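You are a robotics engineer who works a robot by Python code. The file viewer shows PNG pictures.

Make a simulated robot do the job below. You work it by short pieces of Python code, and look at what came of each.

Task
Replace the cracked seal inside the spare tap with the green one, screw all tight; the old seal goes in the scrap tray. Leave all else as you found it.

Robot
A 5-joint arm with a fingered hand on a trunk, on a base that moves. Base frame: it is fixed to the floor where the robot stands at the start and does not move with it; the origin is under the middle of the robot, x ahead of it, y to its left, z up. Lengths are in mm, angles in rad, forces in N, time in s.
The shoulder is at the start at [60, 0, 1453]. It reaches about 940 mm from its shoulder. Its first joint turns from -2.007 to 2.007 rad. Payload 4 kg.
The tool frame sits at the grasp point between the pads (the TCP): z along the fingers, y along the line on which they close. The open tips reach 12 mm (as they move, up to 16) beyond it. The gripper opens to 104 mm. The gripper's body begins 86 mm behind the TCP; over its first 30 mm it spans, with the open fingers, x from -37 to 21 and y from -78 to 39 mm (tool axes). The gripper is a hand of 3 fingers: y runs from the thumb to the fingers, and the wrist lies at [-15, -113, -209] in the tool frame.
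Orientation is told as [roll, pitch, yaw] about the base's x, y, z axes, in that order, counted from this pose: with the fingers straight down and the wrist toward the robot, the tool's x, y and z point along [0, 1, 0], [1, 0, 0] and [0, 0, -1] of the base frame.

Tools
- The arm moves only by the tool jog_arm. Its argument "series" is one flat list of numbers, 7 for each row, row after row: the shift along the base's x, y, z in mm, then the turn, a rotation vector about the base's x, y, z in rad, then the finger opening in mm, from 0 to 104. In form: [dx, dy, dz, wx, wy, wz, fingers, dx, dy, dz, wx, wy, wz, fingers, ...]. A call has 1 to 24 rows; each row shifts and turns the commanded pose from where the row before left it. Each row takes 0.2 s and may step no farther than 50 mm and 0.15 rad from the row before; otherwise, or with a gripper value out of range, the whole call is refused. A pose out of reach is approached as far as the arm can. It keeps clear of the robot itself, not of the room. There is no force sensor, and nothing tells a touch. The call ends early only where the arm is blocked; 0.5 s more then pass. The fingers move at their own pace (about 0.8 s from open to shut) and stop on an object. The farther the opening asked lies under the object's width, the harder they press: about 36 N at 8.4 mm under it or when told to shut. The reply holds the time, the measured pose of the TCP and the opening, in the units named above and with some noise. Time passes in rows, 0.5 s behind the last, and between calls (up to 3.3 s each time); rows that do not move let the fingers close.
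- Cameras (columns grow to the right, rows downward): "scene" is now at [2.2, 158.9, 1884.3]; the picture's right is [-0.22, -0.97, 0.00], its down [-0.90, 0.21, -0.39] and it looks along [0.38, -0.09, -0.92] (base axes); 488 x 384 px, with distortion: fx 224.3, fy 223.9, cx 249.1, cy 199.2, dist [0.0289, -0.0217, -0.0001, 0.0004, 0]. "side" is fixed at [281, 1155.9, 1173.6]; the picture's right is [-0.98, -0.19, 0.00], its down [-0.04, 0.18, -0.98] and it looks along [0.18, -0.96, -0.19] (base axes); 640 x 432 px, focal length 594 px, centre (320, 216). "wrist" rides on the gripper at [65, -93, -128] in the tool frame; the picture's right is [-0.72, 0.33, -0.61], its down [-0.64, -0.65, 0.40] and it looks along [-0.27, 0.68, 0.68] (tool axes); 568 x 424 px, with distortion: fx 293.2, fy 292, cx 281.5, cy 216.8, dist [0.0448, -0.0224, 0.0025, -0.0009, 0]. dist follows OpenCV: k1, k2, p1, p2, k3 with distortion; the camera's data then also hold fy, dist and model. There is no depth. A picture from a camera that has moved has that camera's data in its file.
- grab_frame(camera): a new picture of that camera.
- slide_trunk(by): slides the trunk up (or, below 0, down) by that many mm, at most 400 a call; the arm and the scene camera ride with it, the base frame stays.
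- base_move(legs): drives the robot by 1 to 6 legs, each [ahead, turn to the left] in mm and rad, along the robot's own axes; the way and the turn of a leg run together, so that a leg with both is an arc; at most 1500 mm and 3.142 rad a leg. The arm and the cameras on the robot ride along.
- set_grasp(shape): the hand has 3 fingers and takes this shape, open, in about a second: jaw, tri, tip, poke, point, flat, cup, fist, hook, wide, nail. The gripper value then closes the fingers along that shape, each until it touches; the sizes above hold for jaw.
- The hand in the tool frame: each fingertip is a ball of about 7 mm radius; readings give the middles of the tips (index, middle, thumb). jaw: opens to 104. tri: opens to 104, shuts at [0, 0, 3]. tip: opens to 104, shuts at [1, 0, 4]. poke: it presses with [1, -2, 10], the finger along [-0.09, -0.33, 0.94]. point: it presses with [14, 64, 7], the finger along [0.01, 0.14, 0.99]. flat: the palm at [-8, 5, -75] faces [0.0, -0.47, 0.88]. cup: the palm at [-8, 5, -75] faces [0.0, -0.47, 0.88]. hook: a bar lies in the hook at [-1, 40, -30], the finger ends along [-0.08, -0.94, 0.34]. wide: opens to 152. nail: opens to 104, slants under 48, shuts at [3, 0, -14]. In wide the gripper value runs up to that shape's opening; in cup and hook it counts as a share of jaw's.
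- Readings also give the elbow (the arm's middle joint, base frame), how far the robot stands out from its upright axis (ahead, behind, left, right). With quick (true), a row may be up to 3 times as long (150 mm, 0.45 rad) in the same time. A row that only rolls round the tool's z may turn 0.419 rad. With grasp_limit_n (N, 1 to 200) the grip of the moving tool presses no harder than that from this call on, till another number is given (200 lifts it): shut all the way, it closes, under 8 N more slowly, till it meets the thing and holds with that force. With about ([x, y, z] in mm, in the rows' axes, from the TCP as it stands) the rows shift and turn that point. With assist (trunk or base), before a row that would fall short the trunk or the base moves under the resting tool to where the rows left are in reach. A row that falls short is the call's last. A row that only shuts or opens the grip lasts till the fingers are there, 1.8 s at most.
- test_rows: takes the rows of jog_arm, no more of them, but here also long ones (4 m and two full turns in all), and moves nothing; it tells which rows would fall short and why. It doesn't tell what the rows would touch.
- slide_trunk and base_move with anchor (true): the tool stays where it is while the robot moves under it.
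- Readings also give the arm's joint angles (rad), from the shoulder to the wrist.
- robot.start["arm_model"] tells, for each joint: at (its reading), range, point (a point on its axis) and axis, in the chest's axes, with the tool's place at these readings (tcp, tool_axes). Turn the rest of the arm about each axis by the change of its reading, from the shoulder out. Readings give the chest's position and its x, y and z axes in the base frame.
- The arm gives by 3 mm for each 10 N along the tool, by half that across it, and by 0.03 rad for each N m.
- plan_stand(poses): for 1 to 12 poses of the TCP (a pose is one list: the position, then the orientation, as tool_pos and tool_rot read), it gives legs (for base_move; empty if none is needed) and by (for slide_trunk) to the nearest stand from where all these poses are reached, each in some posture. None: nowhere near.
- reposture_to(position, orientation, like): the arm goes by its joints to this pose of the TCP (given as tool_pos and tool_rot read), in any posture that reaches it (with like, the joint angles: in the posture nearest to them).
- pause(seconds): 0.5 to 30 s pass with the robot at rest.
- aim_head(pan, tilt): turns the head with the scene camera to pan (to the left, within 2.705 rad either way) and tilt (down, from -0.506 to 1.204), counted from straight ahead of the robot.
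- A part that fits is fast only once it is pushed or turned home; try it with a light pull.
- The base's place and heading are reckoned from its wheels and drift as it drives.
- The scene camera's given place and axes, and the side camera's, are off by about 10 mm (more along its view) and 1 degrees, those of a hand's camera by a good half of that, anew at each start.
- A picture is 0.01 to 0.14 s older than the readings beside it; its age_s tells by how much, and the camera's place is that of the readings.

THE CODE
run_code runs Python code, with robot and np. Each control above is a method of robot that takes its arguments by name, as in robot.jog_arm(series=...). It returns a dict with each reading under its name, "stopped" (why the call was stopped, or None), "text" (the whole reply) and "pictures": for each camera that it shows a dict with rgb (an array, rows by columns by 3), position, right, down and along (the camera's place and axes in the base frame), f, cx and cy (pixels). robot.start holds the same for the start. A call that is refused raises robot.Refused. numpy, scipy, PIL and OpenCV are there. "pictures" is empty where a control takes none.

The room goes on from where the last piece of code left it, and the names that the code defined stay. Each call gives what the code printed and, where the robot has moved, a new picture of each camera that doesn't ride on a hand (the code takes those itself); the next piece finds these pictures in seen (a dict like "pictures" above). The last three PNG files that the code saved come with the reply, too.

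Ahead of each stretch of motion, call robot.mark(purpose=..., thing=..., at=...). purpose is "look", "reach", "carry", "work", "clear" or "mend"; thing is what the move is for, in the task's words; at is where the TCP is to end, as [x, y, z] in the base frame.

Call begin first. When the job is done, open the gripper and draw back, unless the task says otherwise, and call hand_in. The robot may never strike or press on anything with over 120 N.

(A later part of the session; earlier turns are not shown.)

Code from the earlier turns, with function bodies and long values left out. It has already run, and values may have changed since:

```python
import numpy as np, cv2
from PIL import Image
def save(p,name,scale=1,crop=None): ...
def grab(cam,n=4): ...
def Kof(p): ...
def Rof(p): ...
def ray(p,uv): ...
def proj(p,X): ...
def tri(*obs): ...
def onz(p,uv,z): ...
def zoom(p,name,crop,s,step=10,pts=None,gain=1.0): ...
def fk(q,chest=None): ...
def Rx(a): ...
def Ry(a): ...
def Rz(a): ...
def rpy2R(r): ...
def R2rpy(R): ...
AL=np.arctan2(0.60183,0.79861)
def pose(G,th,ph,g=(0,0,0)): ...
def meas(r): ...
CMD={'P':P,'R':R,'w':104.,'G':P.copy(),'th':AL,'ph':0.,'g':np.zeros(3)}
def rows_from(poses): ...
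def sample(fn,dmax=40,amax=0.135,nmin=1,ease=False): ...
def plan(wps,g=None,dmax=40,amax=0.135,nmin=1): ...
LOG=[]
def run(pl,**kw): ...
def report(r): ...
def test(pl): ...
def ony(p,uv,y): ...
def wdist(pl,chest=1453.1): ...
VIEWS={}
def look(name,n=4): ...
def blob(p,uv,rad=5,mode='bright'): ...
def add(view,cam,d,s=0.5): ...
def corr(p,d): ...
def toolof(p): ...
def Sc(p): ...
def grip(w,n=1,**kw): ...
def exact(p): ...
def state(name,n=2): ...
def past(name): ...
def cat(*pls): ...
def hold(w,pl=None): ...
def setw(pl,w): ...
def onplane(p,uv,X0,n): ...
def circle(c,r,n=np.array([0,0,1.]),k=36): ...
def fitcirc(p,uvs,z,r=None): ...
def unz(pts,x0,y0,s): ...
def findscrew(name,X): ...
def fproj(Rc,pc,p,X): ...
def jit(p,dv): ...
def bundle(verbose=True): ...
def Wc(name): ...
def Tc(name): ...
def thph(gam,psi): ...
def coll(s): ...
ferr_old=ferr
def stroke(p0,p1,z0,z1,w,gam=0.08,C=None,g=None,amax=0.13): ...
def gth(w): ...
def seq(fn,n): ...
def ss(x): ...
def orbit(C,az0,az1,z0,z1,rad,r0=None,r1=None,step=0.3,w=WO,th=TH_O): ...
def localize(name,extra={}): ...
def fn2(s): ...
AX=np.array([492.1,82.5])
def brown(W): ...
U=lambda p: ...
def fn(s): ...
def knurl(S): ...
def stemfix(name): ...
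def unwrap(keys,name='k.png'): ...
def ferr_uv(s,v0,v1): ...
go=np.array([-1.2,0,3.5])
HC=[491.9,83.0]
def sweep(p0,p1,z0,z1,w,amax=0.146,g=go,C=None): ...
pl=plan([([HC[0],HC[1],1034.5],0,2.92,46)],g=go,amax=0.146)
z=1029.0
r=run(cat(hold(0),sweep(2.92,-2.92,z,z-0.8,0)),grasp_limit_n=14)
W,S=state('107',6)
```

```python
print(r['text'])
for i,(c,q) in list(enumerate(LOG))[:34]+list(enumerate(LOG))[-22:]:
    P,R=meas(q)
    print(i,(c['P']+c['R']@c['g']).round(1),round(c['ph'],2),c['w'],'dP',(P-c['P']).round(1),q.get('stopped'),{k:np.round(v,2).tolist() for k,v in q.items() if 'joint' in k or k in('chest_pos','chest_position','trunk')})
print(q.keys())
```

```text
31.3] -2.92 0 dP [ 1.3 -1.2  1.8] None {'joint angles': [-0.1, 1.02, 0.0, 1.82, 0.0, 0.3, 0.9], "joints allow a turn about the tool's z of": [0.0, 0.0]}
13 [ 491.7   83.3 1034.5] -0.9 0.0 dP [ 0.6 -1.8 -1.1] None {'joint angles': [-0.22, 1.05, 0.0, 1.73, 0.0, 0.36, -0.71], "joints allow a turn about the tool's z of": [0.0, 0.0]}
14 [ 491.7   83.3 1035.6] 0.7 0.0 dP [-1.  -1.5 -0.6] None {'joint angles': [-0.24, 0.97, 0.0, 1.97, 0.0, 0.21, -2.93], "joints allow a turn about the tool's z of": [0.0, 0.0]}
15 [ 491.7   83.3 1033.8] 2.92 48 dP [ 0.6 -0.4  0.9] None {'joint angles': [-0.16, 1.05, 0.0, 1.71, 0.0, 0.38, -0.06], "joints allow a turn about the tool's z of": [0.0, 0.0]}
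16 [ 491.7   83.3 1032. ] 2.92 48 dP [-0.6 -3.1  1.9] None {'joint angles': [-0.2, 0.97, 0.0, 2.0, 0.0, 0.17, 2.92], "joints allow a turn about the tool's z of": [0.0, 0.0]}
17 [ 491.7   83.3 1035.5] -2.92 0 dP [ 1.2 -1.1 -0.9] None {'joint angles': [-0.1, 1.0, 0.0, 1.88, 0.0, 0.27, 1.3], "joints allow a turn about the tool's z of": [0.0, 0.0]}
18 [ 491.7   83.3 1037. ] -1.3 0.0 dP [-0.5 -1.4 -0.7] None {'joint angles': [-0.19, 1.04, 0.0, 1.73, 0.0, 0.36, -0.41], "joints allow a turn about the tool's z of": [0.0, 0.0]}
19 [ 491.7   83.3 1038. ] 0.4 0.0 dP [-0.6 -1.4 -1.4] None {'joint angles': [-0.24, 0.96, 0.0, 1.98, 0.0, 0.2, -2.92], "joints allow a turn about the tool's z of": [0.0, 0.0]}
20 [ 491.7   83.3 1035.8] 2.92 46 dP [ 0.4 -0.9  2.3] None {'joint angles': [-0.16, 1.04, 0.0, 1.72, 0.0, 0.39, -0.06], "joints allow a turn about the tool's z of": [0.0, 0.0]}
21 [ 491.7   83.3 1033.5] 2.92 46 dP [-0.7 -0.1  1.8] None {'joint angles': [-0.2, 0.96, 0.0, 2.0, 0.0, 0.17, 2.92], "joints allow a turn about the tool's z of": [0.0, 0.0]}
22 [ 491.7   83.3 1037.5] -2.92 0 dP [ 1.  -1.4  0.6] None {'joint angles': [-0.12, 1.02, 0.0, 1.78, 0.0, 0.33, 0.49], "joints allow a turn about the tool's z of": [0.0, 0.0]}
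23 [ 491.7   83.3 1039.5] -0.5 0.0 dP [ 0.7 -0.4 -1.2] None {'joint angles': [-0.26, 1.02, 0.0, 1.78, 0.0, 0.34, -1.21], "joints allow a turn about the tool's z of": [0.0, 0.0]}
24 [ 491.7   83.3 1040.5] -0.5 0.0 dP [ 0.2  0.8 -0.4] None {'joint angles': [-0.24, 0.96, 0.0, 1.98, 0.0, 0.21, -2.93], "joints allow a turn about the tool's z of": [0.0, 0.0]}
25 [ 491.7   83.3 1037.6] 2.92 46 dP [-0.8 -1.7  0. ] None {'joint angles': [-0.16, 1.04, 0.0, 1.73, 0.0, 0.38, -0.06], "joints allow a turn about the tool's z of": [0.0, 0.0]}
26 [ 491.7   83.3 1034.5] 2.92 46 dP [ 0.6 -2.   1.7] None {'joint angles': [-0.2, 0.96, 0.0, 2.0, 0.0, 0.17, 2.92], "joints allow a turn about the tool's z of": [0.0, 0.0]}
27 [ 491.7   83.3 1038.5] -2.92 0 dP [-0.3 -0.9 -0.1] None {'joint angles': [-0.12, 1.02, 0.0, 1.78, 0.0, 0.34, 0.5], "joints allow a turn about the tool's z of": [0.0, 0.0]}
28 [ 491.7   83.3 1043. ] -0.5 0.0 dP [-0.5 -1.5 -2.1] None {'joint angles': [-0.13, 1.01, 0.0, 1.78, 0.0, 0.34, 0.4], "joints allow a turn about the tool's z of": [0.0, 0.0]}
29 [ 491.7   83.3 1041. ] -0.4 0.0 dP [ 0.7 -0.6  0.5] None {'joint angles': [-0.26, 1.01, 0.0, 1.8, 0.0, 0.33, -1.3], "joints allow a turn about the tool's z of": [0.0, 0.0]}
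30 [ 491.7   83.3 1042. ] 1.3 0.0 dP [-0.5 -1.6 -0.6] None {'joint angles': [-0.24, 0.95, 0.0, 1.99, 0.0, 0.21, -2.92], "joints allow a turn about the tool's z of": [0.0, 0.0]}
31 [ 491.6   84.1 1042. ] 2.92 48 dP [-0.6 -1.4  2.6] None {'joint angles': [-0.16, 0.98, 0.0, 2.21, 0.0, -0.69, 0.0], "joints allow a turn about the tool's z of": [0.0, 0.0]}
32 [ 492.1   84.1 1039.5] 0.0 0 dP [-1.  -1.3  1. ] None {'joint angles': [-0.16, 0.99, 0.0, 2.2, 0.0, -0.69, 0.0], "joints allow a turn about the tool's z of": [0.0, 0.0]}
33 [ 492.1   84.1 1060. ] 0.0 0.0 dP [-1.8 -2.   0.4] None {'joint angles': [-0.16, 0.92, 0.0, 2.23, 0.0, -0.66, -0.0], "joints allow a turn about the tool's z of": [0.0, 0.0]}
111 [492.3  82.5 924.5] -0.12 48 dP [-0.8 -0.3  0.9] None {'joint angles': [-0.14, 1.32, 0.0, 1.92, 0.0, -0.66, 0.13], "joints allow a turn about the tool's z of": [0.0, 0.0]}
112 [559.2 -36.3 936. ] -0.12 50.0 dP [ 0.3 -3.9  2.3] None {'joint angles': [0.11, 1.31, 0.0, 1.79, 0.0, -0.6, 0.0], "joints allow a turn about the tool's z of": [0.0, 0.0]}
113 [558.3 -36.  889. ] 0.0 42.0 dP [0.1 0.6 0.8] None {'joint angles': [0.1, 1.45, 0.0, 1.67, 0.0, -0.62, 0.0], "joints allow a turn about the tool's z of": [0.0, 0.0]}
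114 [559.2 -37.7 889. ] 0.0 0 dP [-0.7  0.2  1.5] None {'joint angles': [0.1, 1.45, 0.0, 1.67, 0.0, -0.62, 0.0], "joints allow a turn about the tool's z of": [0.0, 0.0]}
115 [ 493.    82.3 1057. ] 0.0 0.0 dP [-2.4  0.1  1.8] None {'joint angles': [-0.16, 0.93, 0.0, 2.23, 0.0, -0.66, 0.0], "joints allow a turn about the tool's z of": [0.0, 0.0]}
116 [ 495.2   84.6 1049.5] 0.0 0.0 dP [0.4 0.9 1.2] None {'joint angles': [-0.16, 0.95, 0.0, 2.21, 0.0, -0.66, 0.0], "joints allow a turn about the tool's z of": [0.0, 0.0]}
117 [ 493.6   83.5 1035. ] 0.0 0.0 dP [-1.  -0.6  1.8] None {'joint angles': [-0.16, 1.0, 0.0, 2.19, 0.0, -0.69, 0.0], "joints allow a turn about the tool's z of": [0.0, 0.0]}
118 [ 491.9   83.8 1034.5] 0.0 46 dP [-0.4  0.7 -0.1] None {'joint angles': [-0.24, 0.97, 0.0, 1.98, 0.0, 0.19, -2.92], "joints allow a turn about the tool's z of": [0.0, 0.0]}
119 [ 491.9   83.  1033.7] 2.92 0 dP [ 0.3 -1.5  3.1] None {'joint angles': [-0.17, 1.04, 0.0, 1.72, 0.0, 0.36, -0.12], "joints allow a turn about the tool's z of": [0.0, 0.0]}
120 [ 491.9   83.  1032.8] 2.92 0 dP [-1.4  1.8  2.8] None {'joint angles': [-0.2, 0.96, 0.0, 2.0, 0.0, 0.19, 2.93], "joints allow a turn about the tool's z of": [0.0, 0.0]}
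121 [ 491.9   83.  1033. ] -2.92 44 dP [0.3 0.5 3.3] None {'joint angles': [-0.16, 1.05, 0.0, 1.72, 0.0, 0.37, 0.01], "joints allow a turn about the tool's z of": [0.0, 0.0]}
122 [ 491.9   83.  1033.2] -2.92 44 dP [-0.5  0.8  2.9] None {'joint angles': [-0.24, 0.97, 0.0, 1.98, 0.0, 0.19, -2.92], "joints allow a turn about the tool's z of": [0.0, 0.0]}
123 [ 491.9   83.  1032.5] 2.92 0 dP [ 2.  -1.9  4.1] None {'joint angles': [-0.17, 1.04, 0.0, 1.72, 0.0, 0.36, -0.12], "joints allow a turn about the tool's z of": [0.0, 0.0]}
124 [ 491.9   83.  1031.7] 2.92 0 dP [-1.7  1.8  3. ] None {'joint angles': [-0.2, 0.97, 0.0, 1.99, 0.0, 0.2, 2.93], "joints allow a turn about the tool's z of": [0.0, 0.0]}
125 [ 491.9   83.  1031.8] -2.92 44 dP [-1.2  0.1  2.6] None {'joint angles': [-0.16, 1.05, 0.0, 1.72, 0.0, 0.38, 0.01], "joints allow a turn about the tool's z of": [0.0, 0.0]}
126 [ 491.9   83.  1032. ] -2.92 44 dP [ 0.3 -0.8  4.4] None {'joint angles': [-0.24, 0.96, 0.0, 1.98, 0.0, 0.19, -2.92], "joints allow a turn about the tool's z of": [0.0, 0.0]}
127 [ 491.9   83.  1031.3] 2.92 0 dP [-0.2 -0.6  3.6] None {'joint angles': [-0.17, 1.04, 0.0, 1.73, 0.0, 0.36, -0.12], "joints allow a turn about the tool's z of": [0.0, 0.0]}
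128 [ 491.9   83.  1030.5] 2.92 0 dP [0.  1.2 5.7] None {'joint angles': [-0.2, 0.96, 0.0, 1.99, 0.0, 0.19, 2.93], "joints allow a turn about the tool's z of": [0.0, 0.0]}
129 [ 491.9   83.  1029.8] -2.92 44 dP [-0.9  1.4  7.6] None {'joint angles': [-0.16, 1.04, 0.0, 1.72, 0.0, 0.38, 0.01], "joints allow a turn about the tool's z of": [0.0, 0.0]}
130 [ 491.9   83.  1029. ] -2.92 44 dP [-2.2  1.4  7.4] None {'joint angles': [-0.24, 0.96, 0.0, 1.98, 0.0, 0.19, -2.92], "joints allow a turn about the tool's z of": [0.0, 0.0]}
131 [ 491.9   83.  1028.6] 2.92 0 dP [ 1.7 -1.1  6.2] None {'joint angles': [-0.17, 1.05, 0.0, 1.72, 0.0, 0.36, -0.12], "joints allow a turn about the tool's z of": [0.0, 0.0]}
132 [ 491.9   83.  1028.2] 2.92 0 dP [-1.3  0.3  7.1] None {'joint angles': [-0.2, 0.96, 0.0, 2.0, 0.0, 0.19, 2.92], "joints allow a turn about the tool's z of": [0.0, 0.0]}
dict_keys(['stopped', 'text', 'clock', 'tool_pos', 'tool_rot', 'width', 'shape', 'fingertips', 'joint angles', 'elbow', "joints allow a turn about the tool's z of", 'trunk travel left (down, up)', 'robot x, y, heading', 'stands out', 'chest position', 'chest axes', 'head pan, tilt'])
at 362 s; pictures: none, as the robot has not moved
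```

```python
for i,(c,q) in list(enumerate(LOG))[2:10]+list(enumerate(LOG))[84:112]:
    P,R=meas(q); ft=np.array(q['fingertips'])
    # where the axis lies in the tool frame, at the tips' mean height
    zt=(P+ft@R.T)[:,2]; ax=[(R.T@(np.r_[AX,z]-P)).round(1).tolist() for z in (zt[0],zt[2])]
    print(i,'g',np.round(c['g'],1),'yaw',round(q['tool_rot'][2],2),'w',c['w'],q['width'],ft.tolist(),'axis',ax)
```

```text
2 g [0. 0. 0.] yaw -2.73 w 50.0 49.8 [[5.7, 32.7, 4.2], [-11.5, 32.0, 3.8], [-0.8, -33.2, 2.5]] axis [[-1.9, 12.9, 19.0], [-1.9, -11.6, -13.7]]
3 g [-2.   0.   3.5] yaw -2.73 w 0 26.3 [[5.2, 18.7, 3.6], [-10.9, 20.2, 4.2], [0.1, -20.1, 2.6]] axis [[-2.3, 7.3, 11.9], [-2.4, -6.7, -7.2]]
4 g [-2.   0.   3.5] yaw 0.15 w 0.0 12.0 [[7.0, 9.1, 2.9], [-11.1, 13.3, 4.1], [9.7, -2.5, -0.6]] axis [[-6.2, -1.3, 10.7], [-6.3, -7.1, 2.9]]
5 g [-2.   0.   3.5] yaw 0.15 w 46 46.3 [[6.2, 28.9, 3.9], [-10.6, 30.1, 3.7], [-1.3, -31.9, 3.2]] axis [[-3.4, 10.8, 17.5], [-3.4, -11.4, -12.2]]
6 g [-2.   0.   3.5] yaw 0.16 w 0 27.5 [[6.4, 18.4, 4.2], [-11.0, 17.7, 4.1], [0.7, -23.7, 3.4]] axis [[-0.2, 7.4, 12.4], [-0.2, -8.0, -8.3]]
7 g [-0.5  0.   3.5] yaw 0.75 w 0.0 20.9 [[7.3, 17.9, 4.9], [-11.5, 13.2, 2.9], [5.7, -20.1, 1.8]] axis [[1.5, 7.3, 12.5], [1.1, -6.9, -7.5]]
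8 g [-0.5  0.   3.5] yaw 1.12 w 0.0 21.5 [[9.1, 17.0, 3.7], [-12.3, 14.4, 2.4], [0.1, -21.0, 1.6]] axis [[0.7, 7.6, 10.8], [-0.0, -6.5, -8.8]]
9 g [-0.5  0.   3.5] yaw -3.11 w 0.0 24.4 [[7.5, 16.6, 3.7], [-12.6, 15.5, 2.8], [-0.6, -22.2, 3.3]] axis [[-0.8, 6.6, 11.0], [-0.7, -7.2, -7.7]]
84 g [  0.  -50.    2.5] yaw 0.13 w 84 84.8 [[5.4, 48.6, 4.6], [-10.9, 49.4, 3.6], [3.8, -57.9, 0.9]] axis [[9.1, -31.8, -4.8], [9.1, -32.9, 3.9]]
85 g [  0.  -50.    2.5] yaw 0.8 w 48.0 46.4 [[5.1, 29.6, 4.2], [-11.2, 31.6, 3.2], [0.2, -29.6, 3.1]] axis [[2.7, -0.7, 8.0], [-0.8, -1.3, 1.1]]
86 g [-2.5  0.   3.5] yaw 0.16 w 0 17.8 [[4.5, 8.0, 0.0], [-9.9, 15.3, 1.7], [10.6, 4.8, -5.9]] axis [[-10.0, -5.6, 0.9], [-10.0, -6.0, -5.2]]
87 g [-2.5  0.   3.5] yaw 0.15 w 48 50.1 [[5.7, 31.3, 3.8], [-10.9, 31.5, 4.6], [0.7, -33.1, 2.9]] axis [[-2.5, 0.6, 6.2], [-2.4, 0.1, 0.3]]
88 g [-2.5  0.   3.5] yaw 0.15 w 0 22.7 [[6.4, 19.6, 4.0], [-11.2, 17.5, 4.0], [-0.9, -21.8, 3.8]] axis [[0.8, 0.3, 5.5], [0.8, 0.1, 2.1]]
89 g [0.5 0.  3.5] yaw -0.03 w 0 21.5 [[5.8, 19.0, 4.9], [-12.0, 19.7, 4.0], [-6.6, -20.8, 2.7]] axis [[-0.3, -1.1, 5.7], [0.1, -1.4, 2.0]]
90 g [0.5 0.  3.5] yaw -0.19 w 0 21.7 [[5.7, 19.0, 4.0], [-11.1, 20.8, 4.2], [-4.7, -21.3, 2.0]] axis [[-0.4, -1.2, 4.2], [0.2, -1.4, 1.5]]
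91 g [0.5 0.  3.5] yaw -0.36 w 0 21.8 [[1.6, 20.4, 4.0], [-12.6, 18.8, 4.2], [-4.2, -20.9, 2.6]] axis [[0.4, -0.1, 5.2], [1.2, -0.3, 2.9]]
92 g [0.5 0.  3.5] yaw -0.5 w 0 21.9 [[0.7, 20.9, 3.7], [-12.0, 18.6, 3.3], [-5.0, -19.4, 1.8]] axis [[2.8, -0.4, 6.7], [3.8, -0.5, 4.7]]
93 g [0.5 0.  3.5] yaw 0.4 w 46 47.3 [[5.7, 29.3, 3.4], [-11.3, 30.3, 3.6], [-0.1, -31.6, 3.2]] axis [[0.6, -0.4, 6.4], [-0.2, -0.9, 0.9]]
94 g [-0.5  0.   3.5] yaw 0.4 w 0 27.0 [[5.9, 18.5, 3.9], [-11.1, 17.8, 3.3], [-0.5, -22.9, 3.2]] axis [[0.1, -0.5, 6.2], [-0.6, -0.9, 1.6]]
95 g [-0.5  0.   3.5] yaw 0.32 w 0 23.0 [[11.0, 16.1, 3.0], [-10.6, 18.4, 3.3], [-1.0, -21.7, 2.8]] axis [[-1.6, -0.8, 5.5], [-2.0, -1.1, 1.3]]
96 g [-0.5  0.   3.5] yaw 0.24 w 0 22.1 [[11.0, 16.1, 3.0], [-11.3, 20.3, 3.4], [-3.7, -22.5, 2.5]] axis [[-2.4, 0.4, 4.8], [-2.5, 0.0, 0.8]]
97 g [-0.5  0.   3.5] yaw 0.16 w 0 22.0 [[4.3, 18.0, 2.3], [-11.2, 18.8, 2.5], [-3.3, -22.9, 3.4]] axis [[-3.0, -0.4, 3.7], [-3.0, -0.6, 1.7]]
98 g [-0.5  0.   3.5] yaw 0.07 w 0 20.6 [[2.8, 12.9, 2.1], [-11.0, 15.5, 2.1], [16.2, 3.5, -7.8]] axis [[-6.3, -5.6, 2.9], [-5.8, -6.3, -8.3]]
99 g [-0.5  0.   3.5] yaw 0.06 w 48 49.1 [[6.0, 31.9, 3.8], [-10.9, 31.1, 3.4], [0.1, -31.8, 3.5]] axis [[0.5, 0.1, 6.0], [0.8, -0.3, 1.1]]
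100 g [-0.5  0.   3.5] yaw 0.31 w 44 43.2 [[5.8, 28.1, 4.0], [-11.0, 29.2, 4.1], [-0.2, -30.7, 2.8]] axis [[4.4, 0.1, 6.3], [3.7, -0.4, 0.0]]
101 g [2.  0.  3.5] yaw 0.31 w 0 24.0 [[5.0, 21.1, 4.6], [-12.1, 14.9, 3.3], [-1.0, -21.8, 3.2]] axis [[5.3, 0.1, 6.2], [4.8, -0.3, 1.0]]
102 g [2.  0.  3.5] yaw 0.16 w 0 20.0 [[11.1, 19.6, 3.1], [-12.1, 14.9, 3.3], [-5.2, -19.5, 2.3]] axis [[5.0, 0.0, 4.7], [4.9, -0.3, 0.7]]
103 g [2.  0.  3.5] yaw 0.05 w 0 20.0 [[4.2, 20.0, 4.1], [-12.1, 14.9, 3.3], [-5.0, -19.6, 1.8]] axis [[4.3, -0.7, 5.6], [4.5, -1.0, 1.0]]
104 g [2.  0.  3.5] yaw -0.05 w 0 19.9 [[2.3, 20.4, 4.1], [-11.0, 13.2, 3.2], [-6.5, -16.9, 1.0]] axis [[7.6, -0.5, 6.3], [8.1, -0.9, 1.5]]
105 g [2.  0.  3.5] yaw -0.16 w 0 19.7 [[0.4, 19.1, 2.7], [-11.3, 11.6, 2.5], [-9.1, -13.7, -0.1]] axis [[7.9, -1.1, 5.7], [8.5, -1.4, 2.3]]
106 g [2.  0.  3.5] yaw -0.26 w 0 19.1 [[1.2, 17.5, 3.5], [-11.3, 11.6, 2.5], [-10.2, -13.3, 0.4]] axis [[7.4, -2.1, 6.7], [8.0, -2.3, 4.5]]
107 g [2.  0.  3.5] yaw 0.28 w 44 43.9 [[5.8, 27.9, 3.8], [-11.3, 29.5, 3.5], [0.6, -30.0, 2.3]] axis [[0.6, 0.3, 6.4], [0.1, -0.2, 0.0]]
108 g [-0.3  0.   3.5] yaw 0.28 w 0 25.5 [[6.7, 20.2, 3.8], [-11.7, 18.8, 3.9], [-0.3, -21.3, 3.0]] axis [[-0.5, 0.2, 5.9], [-0.8, -0.2, 1.4]]
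109 g [-0.3  0.   3.5] yaw 0.11 w 0 21.2 [[14.4, 16.1, 2.9], [-12.1, 19.9, 4.5], [-2.8, -20.8, 1.3]] axis [[-1.3, 1.1, 3.7], [-1.2, 0.8, -0.4]]
110 g [-0.3  0.   3.5] yaw 0.05 w 0 20.0 [[6.0, 18.8, 4.1], [-12.2, 18.8, 4.0], [-2.8, -20.8, 1.3]] axis [[-3.3, 0.2, 4.9], [-3.0, -0.2, -0.2]]
111 g [-0.3  0.   3.5] yaw 0.04 w 48 48.6 [[5.6, 31.8, 4.0], [-10.8, 30.3, 3.9], [-1.4, -32.5, 3.6]] axis [[-0.2, 0.8, 6.2], [0.1, 0.4, 0.9]]
at 362 s; pictures: none, as the robot has not moved
```

```python
CMD['P']=CMD['P']+np.array([0,0,5.5])   # bring my record of the aim in line with the readings
gt=np.array([0.2,0,3.5]); HT=[492.0,82.6]
robot.mark(purpose='work',thing='tap handle',at=[492,83,1033])
pl=plan([([HT[0],HT[1],1028.5],0,1.2,44)],g=gt,amax=0.146)
r=run(cat(hold(44),setw(pl,44)))
def axrel(name):
    localize(name); P,R=Tc(name); ft=np.array(VIEWS[name]['r']['fingertips']); zt=(P+ft@R.T)[:,2]
    print('   tips',ft.tolist(),'axis',[(R.T@(np.r_[AX,z]-P)).round(1).tolist() for z in (zt[0],zt[2])])
W,S=state('108',4); axrel('108')
Image.fromarray(W['rgb']).resize((1136,848),Image.BICUBIC).save('w.png')
zoom(S,'s.png',(264,130,364,250),8)
```

```text
t 370.4 pos [ 492.    86.  1033.1] rot [-0.001, 0.644, 1.45] w 44.6 dP [-0.4  1.3  1.8] dR [ 0.002 -0.001 -0.005]
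108 dG [-0.5  0.8  0.6] dR [-0.002 -0.005 -0.004] yaw 83.0 tipx [  5.9 -11.   -0.9] r [25.3 25.8 23.4] az [ 98.  59. -96.] z [1010.4 1010.8 1047.9] ferr (218.12, 8.83)
108 ['sFL', 'sFR'] res [ 0.1 -0.1 -0.  -0. ] dv [0.2 0.4 0.1] true-cmd [-0.2  1.2  0.6] [-0.0015 -0.0047 -0.004 ]
   tips [[5.9, 30.1, 4.1], [-11.0, 29.2, 4.4], [-0.9, -30.7, 3.1]] axis [[-0.2, 10.3, 19.1], [-0.4, -12.3, -10.8]]
at 370 s; pictures: scene, side, w.png, s.png
```

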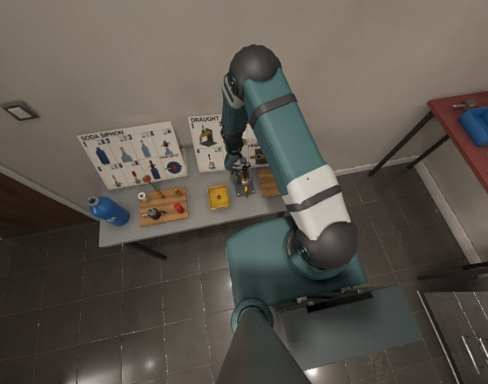

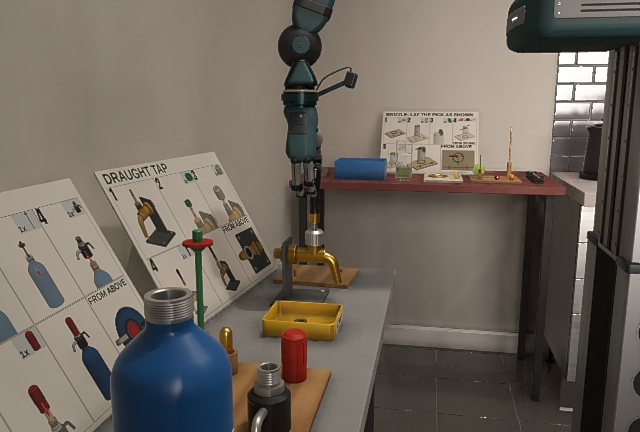

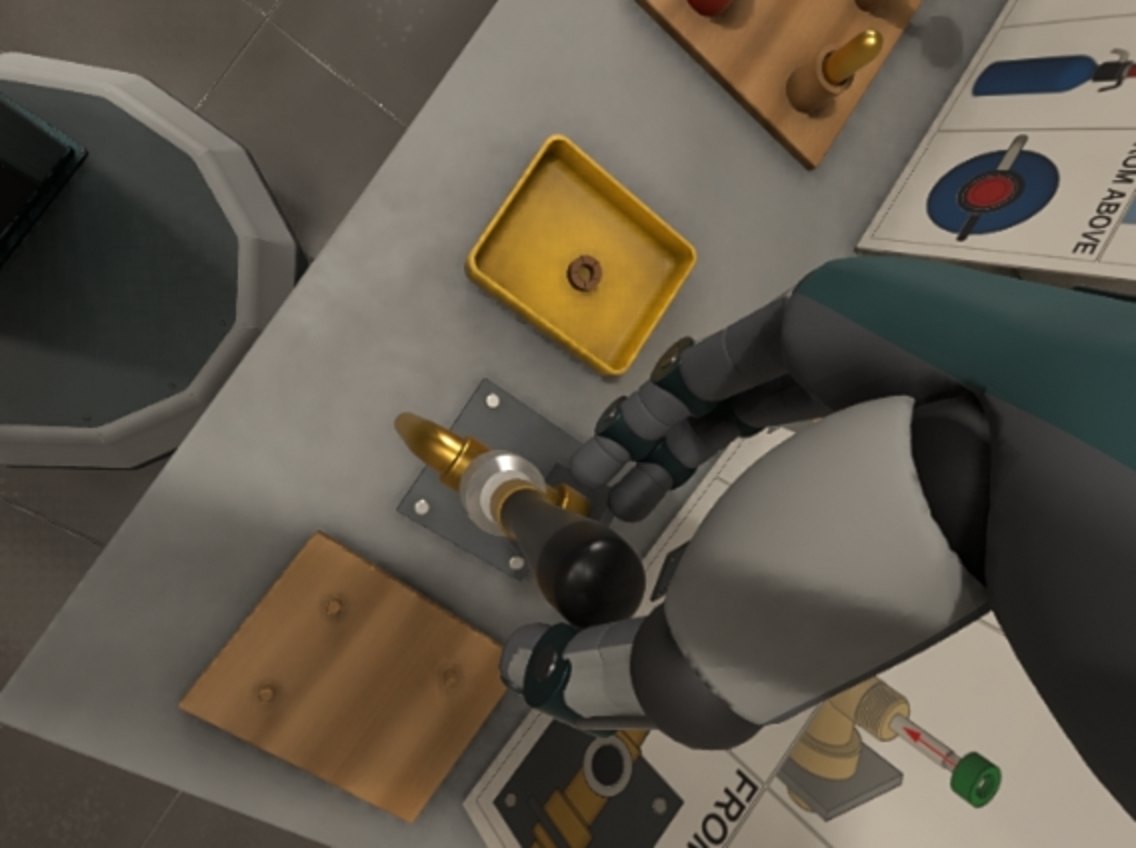

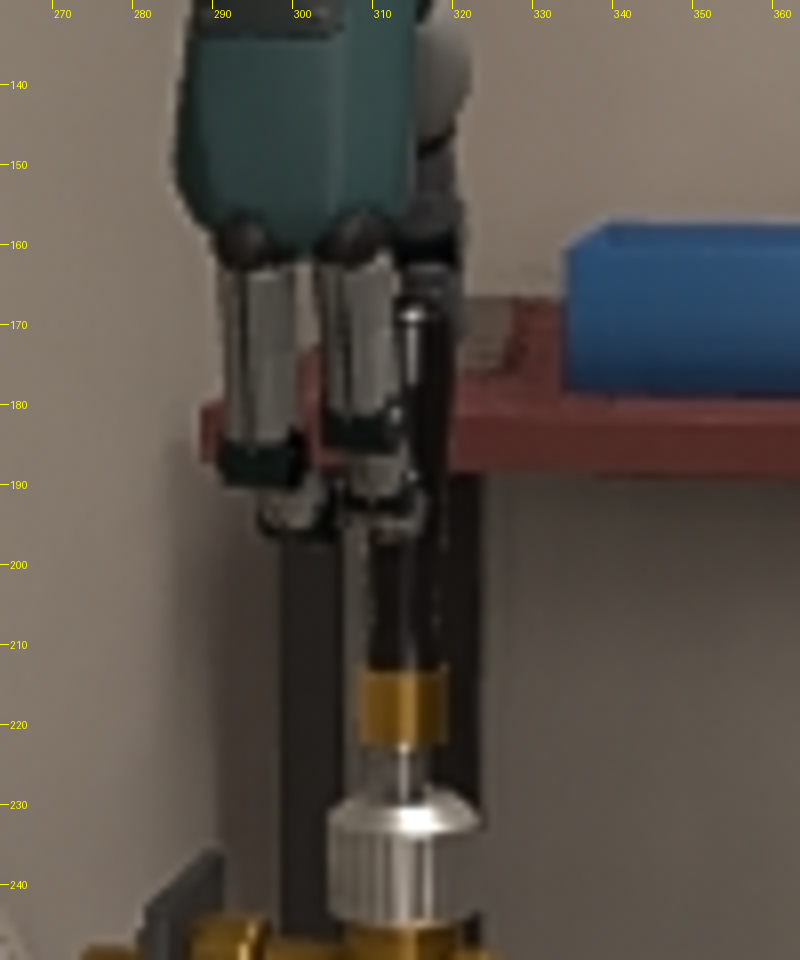

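```python
robot.mark(purpose='work',thing='tap handle',at=[492,83,1032])
r=run(cat(hold(0),sweep(1.2,-0.5,1028.5,1028.5,0,amax=0.135,g=gt,C=HT)),grasp_limit_n=200)
W,S=state('109',6); axrel('109')
zoom(W,'w.png',(200,190,380,370),6,gain=1.5)
```

```text
t 374.7 pos [ 494.7   79.8 1033. ] rot [0.014, 0.624, -0.37] w 19.1 dP [ 0.8 -1.8  1.7] dR [ 0.002 -0.024  0.004]
109 dG [ 0.1 -0.3  0.7] dR [ 0.003 -0.02   0.002] yaw -21.3 tipx [  8.1 -12.2   0. ] r [15.8 17.1 15.8] az [  8. -69. 160.] z [1019.  1021.8 1042.9] ferr (218.46, 8.95)
109 ['sFL', 'sBL'] res [ 0.2  0.   0.  -0. ] dv [ 0.2 -0.8  0. ] true-cmd [ 0.4 -1.1  0.7] [ 0.0027 -0.0202  0.0024]
   tips [[8.1, 17.1, 3.8], [-12.2, 13.6, 2.6], [0.0, -20.9, 1.8]] axis [[0.9, 5.5, 12.1], [1.2, -8.5, -7.2]]
at 375 s; pictures: scene, side, w.png
```

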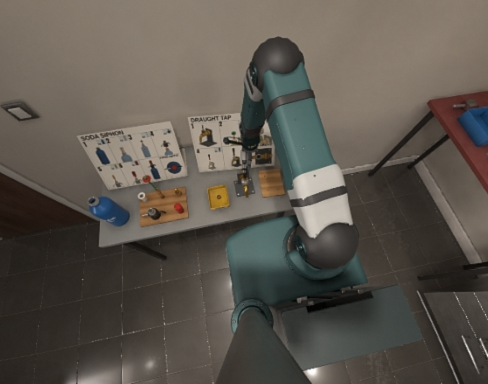

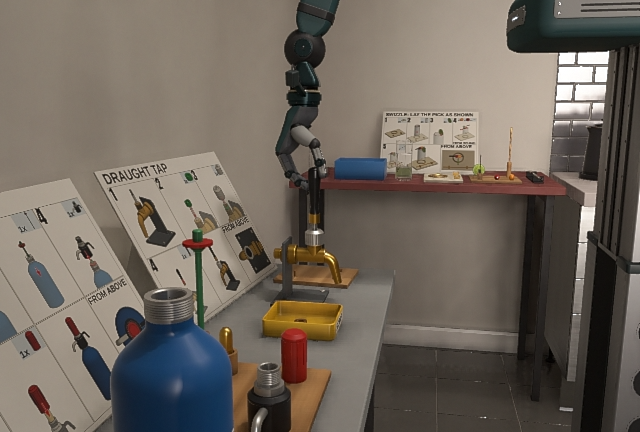

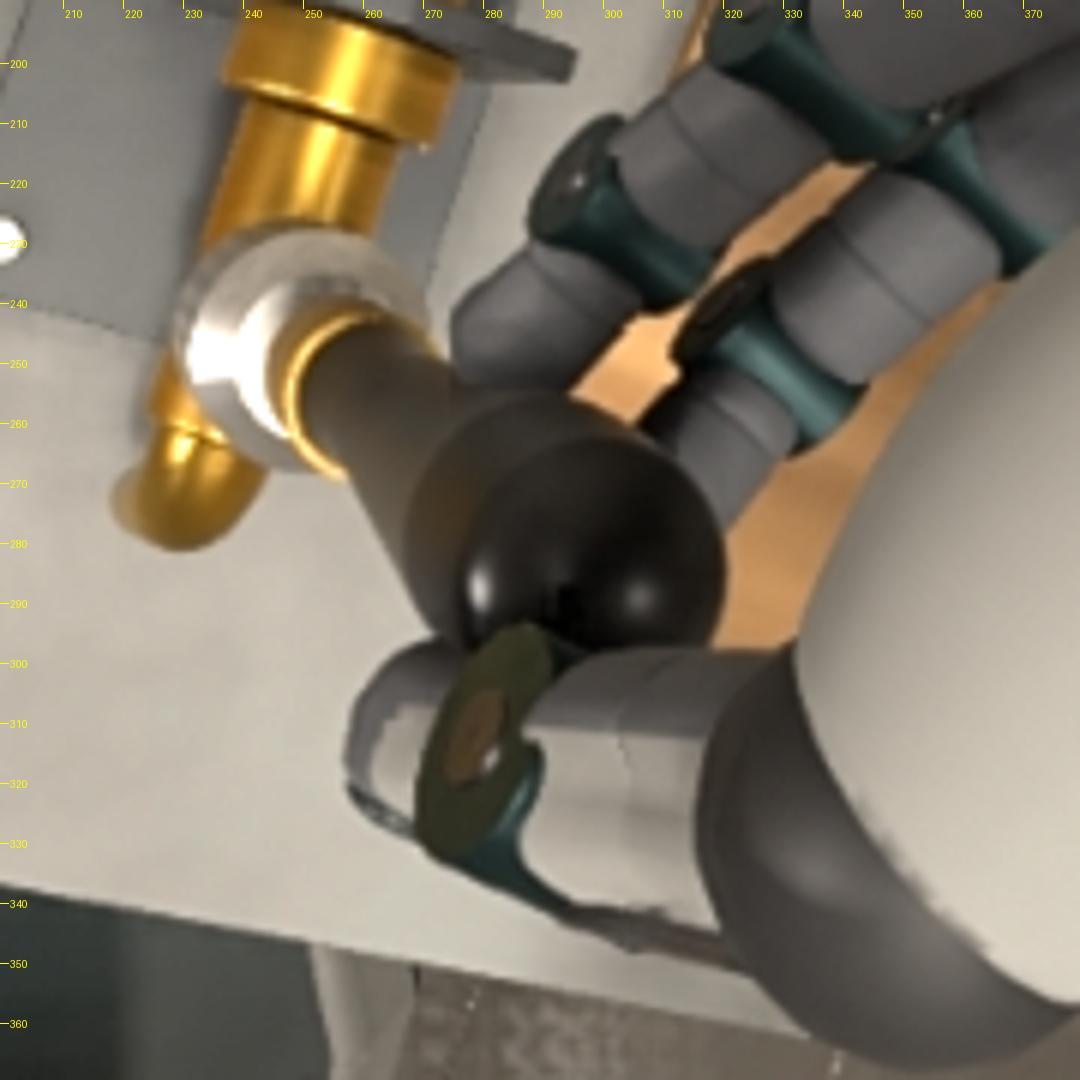

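```python
ph=-0.5; n=110
for k in range(4):
    r=run(sweep(ph,ph-0.25,1028.5,1028.5,0,amax=0.13,g=gt,C=HT)); ph-=0.25
    W,S=state(str(n),6); axrel(str(n)); n+=1
    if r['stopped'] or abs(r['fingertips'][2][0])>2.5: break
print(ph)
zoom(W,'w.png',(200,190,380,370),6,gain=1.5)
```

```text
t 375.7 pos [ 494.3   79.6 1033. ] rot [0.017, 0.629, -0.624] w 19.5 dP [ 0.7 -1.6  1.7] dR [ 0.001 -0.022  0.01 ]
110 dG [-0.3 -0.9  0.9] dR [ 0.002 -0.019  0.009] yaw -35.9 tipx [  7.1 -13.2  -1.5] r [13.9 17.8 16.9] az [-10. -89. 153.] z [1019.9 1021.4 1043.3] ferr (218.53, 8.83)
110 ['sFL', 'sBL'] res [ 0.1  0.1 -0.1 -0. ] dv [-0.2 -0.   0. ] true-cmd [-0.6 -0.9  0.9] [ 0.0019 -0.0193  0.0092]
   tips [[7.1, 15.6, 3.9], [-13.2, 13.1, 3.6], [-1.5, -21.8, 2.1]] axis [[1.1, 5.6, 11.1], [1.5, -8.2, -7.8]]
t 376.4 pos [ 493.    79.7 1033.9] rot [0.024, 0.634, -0.878] w 19.9 dP [-0.2 -1.1  2.6] dR [ 0.003 -0.022  0.009]
111 dG [-0.3 -0.8  0.8] dR [ 0.001 -0.023  0.008] yaw -50.4 tipx [  6.7 -12.7  -2.3] r [14.3 18.2 17.1] az [-27. -99. 141.] z [1019.7 1021.8 1043.6] ferr (218.49, 8.82)
111 ['sFL', 'sBL', 'sBR'] res [ 0.4  0.2 -0.4  0.3 -0.1 -0.5] dv [-0.1  0.3  0.2] true-cmd [-0.3 -0.5  1. ] [ 0.0014 -0.0227  0.0087]
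   tips [[6.7, 16.0, 3.9], [-12.7, 13.9, 2.4], [-2.3, -22.2, 2.0]] axis [[0.6, 5.7, 11.3], [1.0, -8.5, -8.0]]
t 377.1 pos [ 493.4   79.3 1034.2] rot [0.021, 0.64, -1.129] w 19.6 dP [ 0.7 -1.3  2.9] dR [ 0.002 -0.018  0.011]
112 dG [ 0.7 -1.7  2.2] dR [ 0.003 -0.018  0.009] yaw -64.8 tipx [  6.7 -11.9  -6. ] r [15.7 18.9 16.2] az [ -41. -105.  138.] z [1021.  1023.  1044.6] ferr (218.5, 8.8)
112 ['sFL', 'sFR', 'sBL', 'sBR'] res [ 0.5  0.1 -0.  -0.3 -0.3  0.5 -0.4 -0.2] dv [-0.1  0.8 -0.1] true-cmd [ 0.6 -1.   2.2] [ 0.0031 -0.0178  0.0096]
   tips [[6.7, 16.0, 3.9], [-11.9, 14.7, 1.9], [-6.0, -21.6, 2.2]] axis [[-0.1, 5.0, 11.9], [0.3, -9.1, -7.0]]
-1.25
at 377 s; pictures: scene, side, w.png
```

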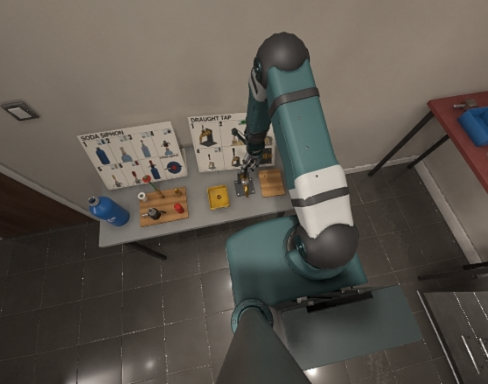

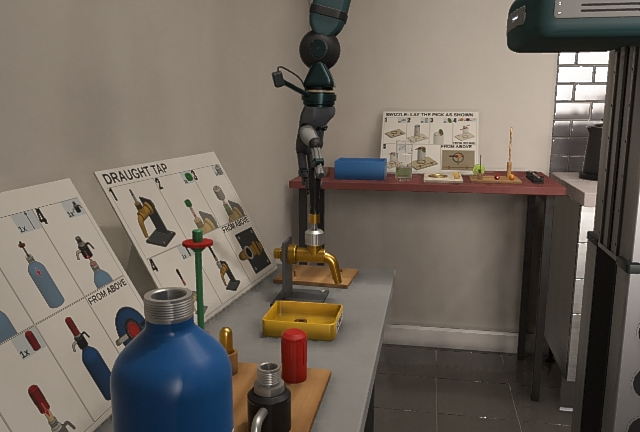

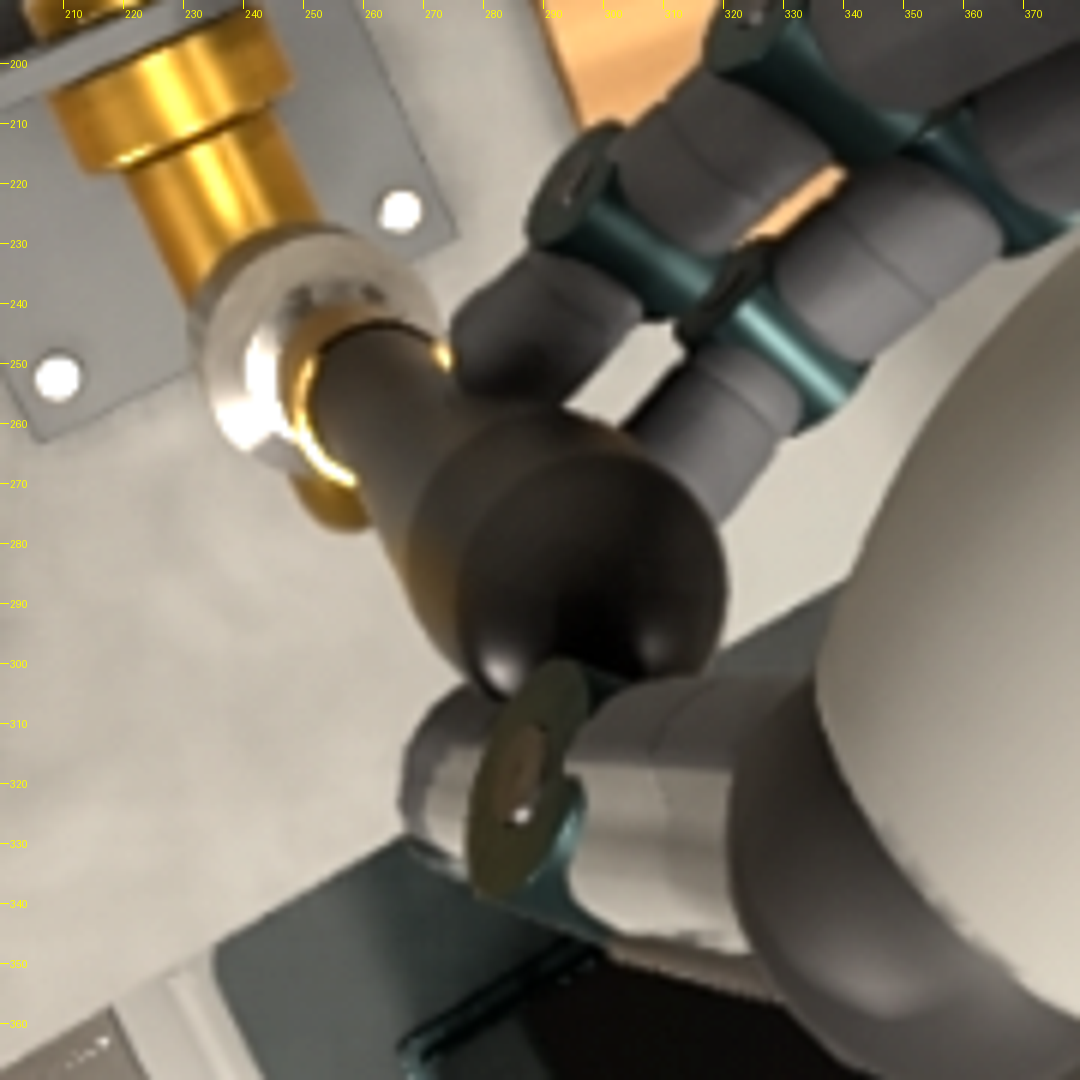

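```python
r=run(sweep(ph,ph-0.17,1028.5,1028.5,0,amax=0.1,g=np.array([-0.3,0,3.5]),C=HT)); ph-=0.17
W,S=state('113',8); axrel('113')
zoom(W,'w.png',(200,190,380,370),6,gain=1.5)
```

```text
t 377.8 pos [ 492.7   77.4 1032.7] rot [0.033, 0.641, -1.29] w 19.6 dP [-0.1 -3.2  1.4] dR [ 0.002 -0.027  0.011]
113 dG [ 1.  -1.   2.3] dR [ 0.003 -0.023  0.011] yaw -74.0 tipx [  7.1 -11.5  -6. ] r [15.  17.4 16.3] az [ -42. -111.  124.] z [1021.9 1021.4 1044.6] ferr (218.5, 8.82)
113 ['sFL', 'sFR', 'sBL', 'sBR'] res [ 0.2 -0.   0.1  0.  -0.   0.2 -0.1 -0.1] dv [-0.7 -0.4  0.1] true-cmd [ 0.4 -1.4  2.4] [ 0.0031 -0.0224  0.0116]
   tips [[7.1, 14.6, 3.9], [-11.5, 15.8, 3.1], [-6.0, -21.6, 2.2]] axis [[-0.5, 4.3, 11.4], [0.1, -9.4, -6.8]]
at 378 s; pictures: scene, side, w.png
```

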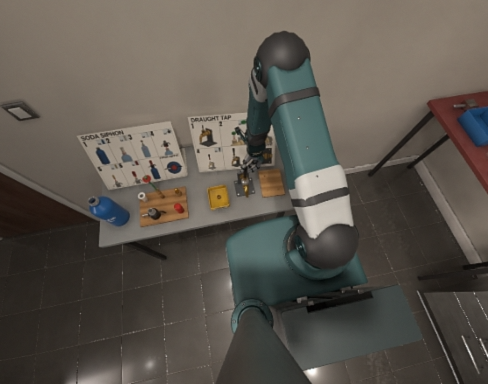

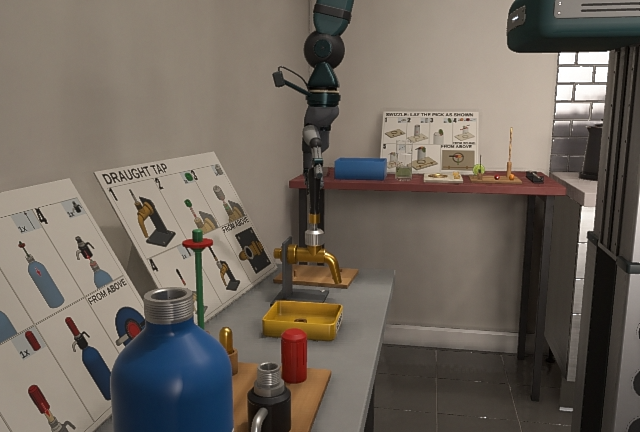

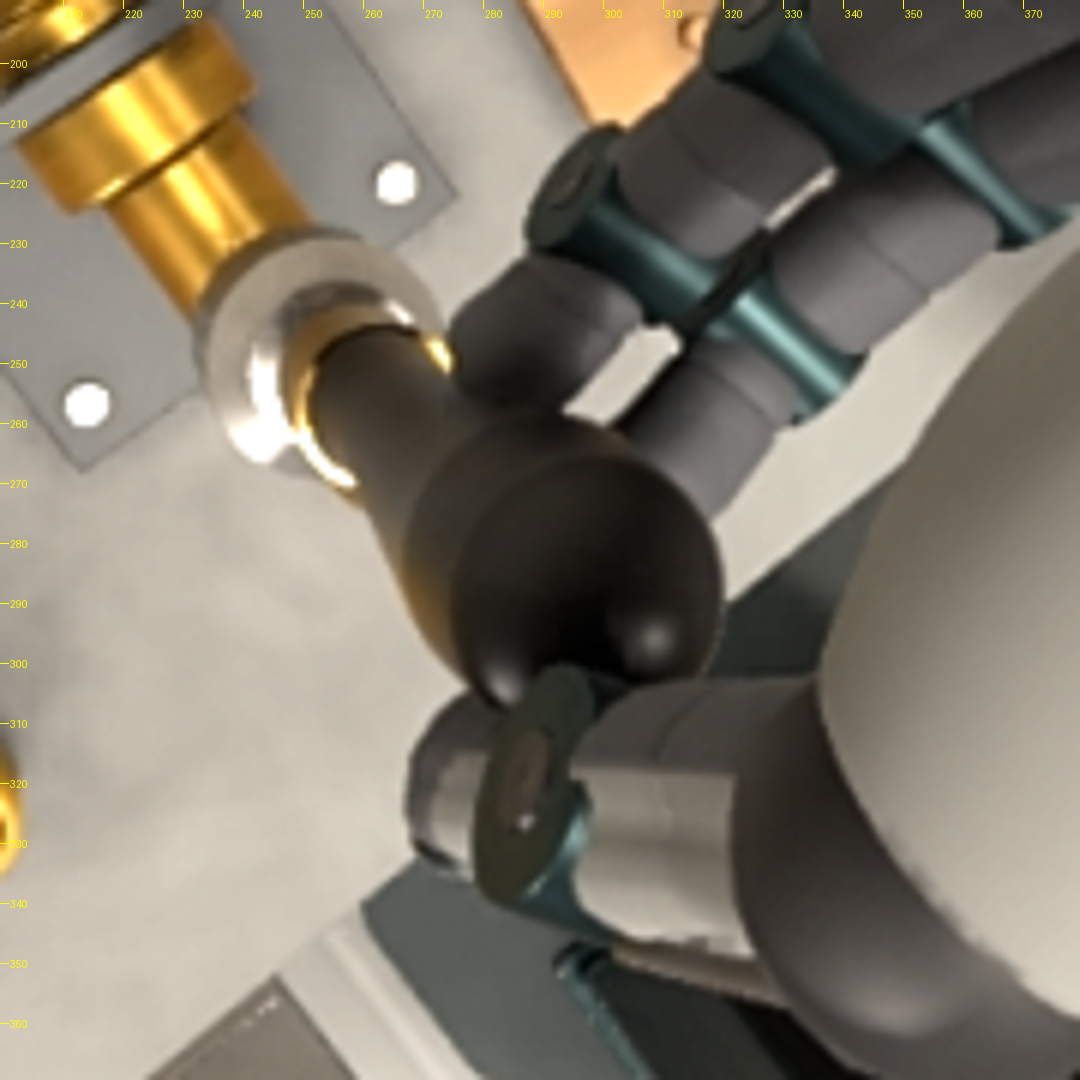

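```python
def fm(n=16):
    s=grab('side',n); return s,ferr_old(s)
Sa,fa=fm(24); print(fa)
r=run(sweep(ph,ph-0.36,1028.5,1028.5,0,amax=0.1,g=np.array([-0.3,0,3.5]),C=HT)); ph-=0.36
W,S=state('114',6); axrel('114')
Sb,fb=fm(24); print(fb)
zoom(W,'w.png',(200,190,380,370),6,gain=1.5)
for nm,s in [('orig0',VIEWS['0']['s']),('orig1',VIEWS['1']['s']),('107',VIEWS['107']['s']),('109',VIEWS['109']['s']),('110',VIEWS['110']['s']),('111',VIEWS['111']['s']),('112',VIEWS['112']['s']),('a',Sa),('b',Sb)]:
    a=s['rgb'][210:227,310:318].astype(float); print(nm,(a[...,0]-a[...,2]).mean(1).round(0))
```

```text
(218.5, 8.81)
t 379.0 pos [ 492.3   79.5 1033.3] rot [0.038, 0.65, -1.632] w 18.9 dP [ 0.2 -1.   2. ] dR [ 0.002 -0.031  0.012]
114 dG [-1.4  0.2  2.8] dR [ 0.004 -0.03   0.011] yaw -93.6 tipx [  9.4 -12.5  -9.3] r [13.9 18.1 18.2] az [ -58. -143.  122.] z [1022.1 1020.3 1045.3] ferr (218.51, 8.87)
114 ['sFL', 'sFR', 'sBL', 'sBR'] res [ 0.5 -0.2 -0.1 -0.6  0.1  0.7 -0.5 -0.1] dv [ 0.6 -0.6 -0. ] true-cmd [-0.9 -0.4  2.8] [ 0.0039 -0.0301  0.0123]
   tips [[9.4, 14.6, 4.2], [-12.5, 16.2, 4.5], [-9.3, -20.2, 0.9]] axis [[0.4, 5.2, 11.0], [1.0, -8.8, -7.4]]
(218.51, 8.86)
orig0 [ 6.  6. 10. 23. 45. 66. 75. 77. 77. 77. 77. 74. 65. 46. 26. 15. 13.]
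orig1 [ 6.  7. 10. 23. 44. 65. 75. 77. 77. 77. 77. 74. 65. 46. 26. 15. 13.]
107 [ 6.  7. 13. 31. 56. 74. 81. 81. 81. 80. 79. 74. 60. 38. 21. 15. 14.]
109 [ 6.  6. 10. 23. 47. 68. 78. 80. 81. 80. 80. 77. 67. 46. 26. 15. 13.]
110 [ 6.  6. 10. 22. 44. 65. 75. 78. 78. 79. 78. 77. 67. 47. 26. 15. 13.]
111 [ 6.  6. 10. 22. 45. 66. 76. 78. 78. 78. 78. 75. 66. 47. 26. 15. 13.]
112 [ 6.  6. 10. 22. 44. 66. 76. 78. 78. 78. 77. 75. 66. 47. 26. 15. 13.]
a [ 6.  6. 10. 22. 45. 66. 76. 78. 78. 78. 78. 75. 66. 47. 26. 15. 13.]
b [ 5.  6.  9. 23. 45. 66. 76. 79. 79. 79. 78. 76. 67. 47. 26. 15. 13.]
at 379 s; pictures: scene, side, w.png
```

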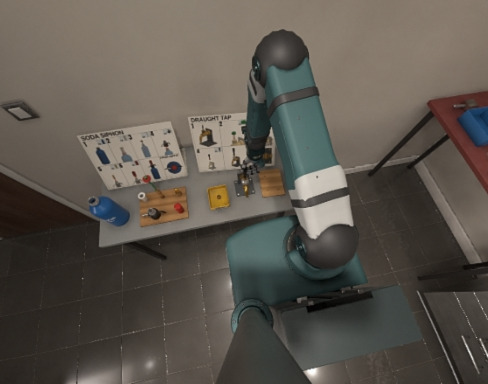

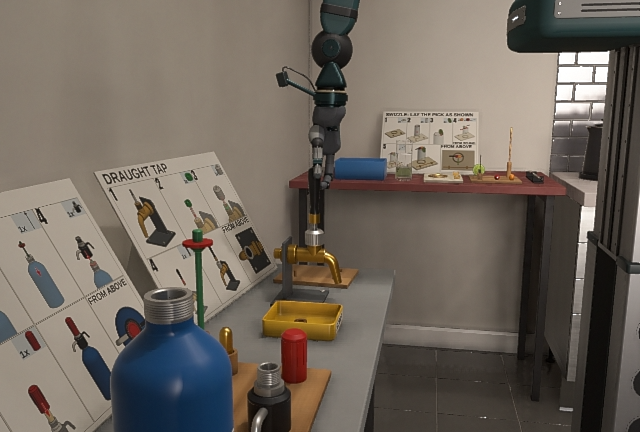

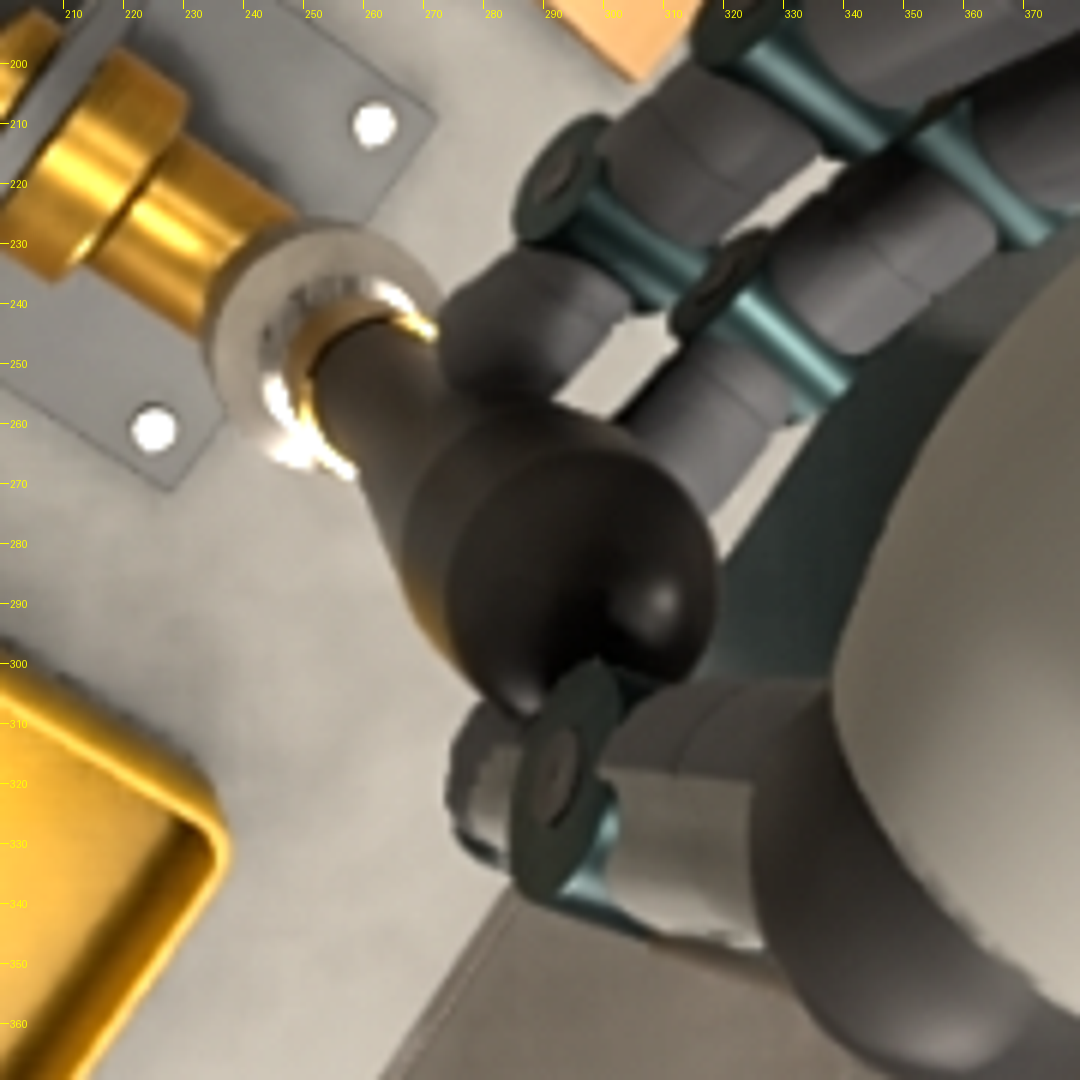

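```python
robot.mark(purpose='clear',thing='tap handle',at=[400,100,1150])
pl=plan([([492,82.6,1065],0.02,ph+0.1,54),([488,84,1105],0.12,-1.35,60),([400,100,1150],AL,0,70)],g=gt,dmax=35,amax=0.14)
r=run(cat(hold(52),pl))
W,S=look('115',8)
print(ferr_old(S), coll(S), ferr_old(VIEWS['0']['s']), coll(VIEWS['0']['s']))
Image.fromarray(W['rgb']).resize((1136,848),Image.BICUBIC).save('w.png')
a=np.hstack([VIEWS['0']['s']['rgb'][150:350,240:400],S['rgb'][150:350,240:400]])
Image.fromarray(a).resize((a.shape[1]*4,a.shape[0]*4),Image.BICUBIC).save('s.png')
sc=grab('scene',4); s0=robot.start['pictures']['scene']
a=np.vstack([s0['rgb'][100:260,70:330],sc['rgb'][100:260,70:330]])
Image.fromarray(a).resize((a.shape[1]*4,a.shape[0]*4),Image.BICUBIC).save('c.png')
```

```text
t 383.3 pos [ 410.4   98.3 1154.9] rot [0.04, 0.04, 0.165] w 67.4 dP [10.4 -1.5  1.4] dR [ 0.031  0.047 -0.079]
(218.53, 8.98) 245.95 (218.48, 8.79) 245.94
at 383 s; pictures: scene, side, w.png, s.png, c.png
```

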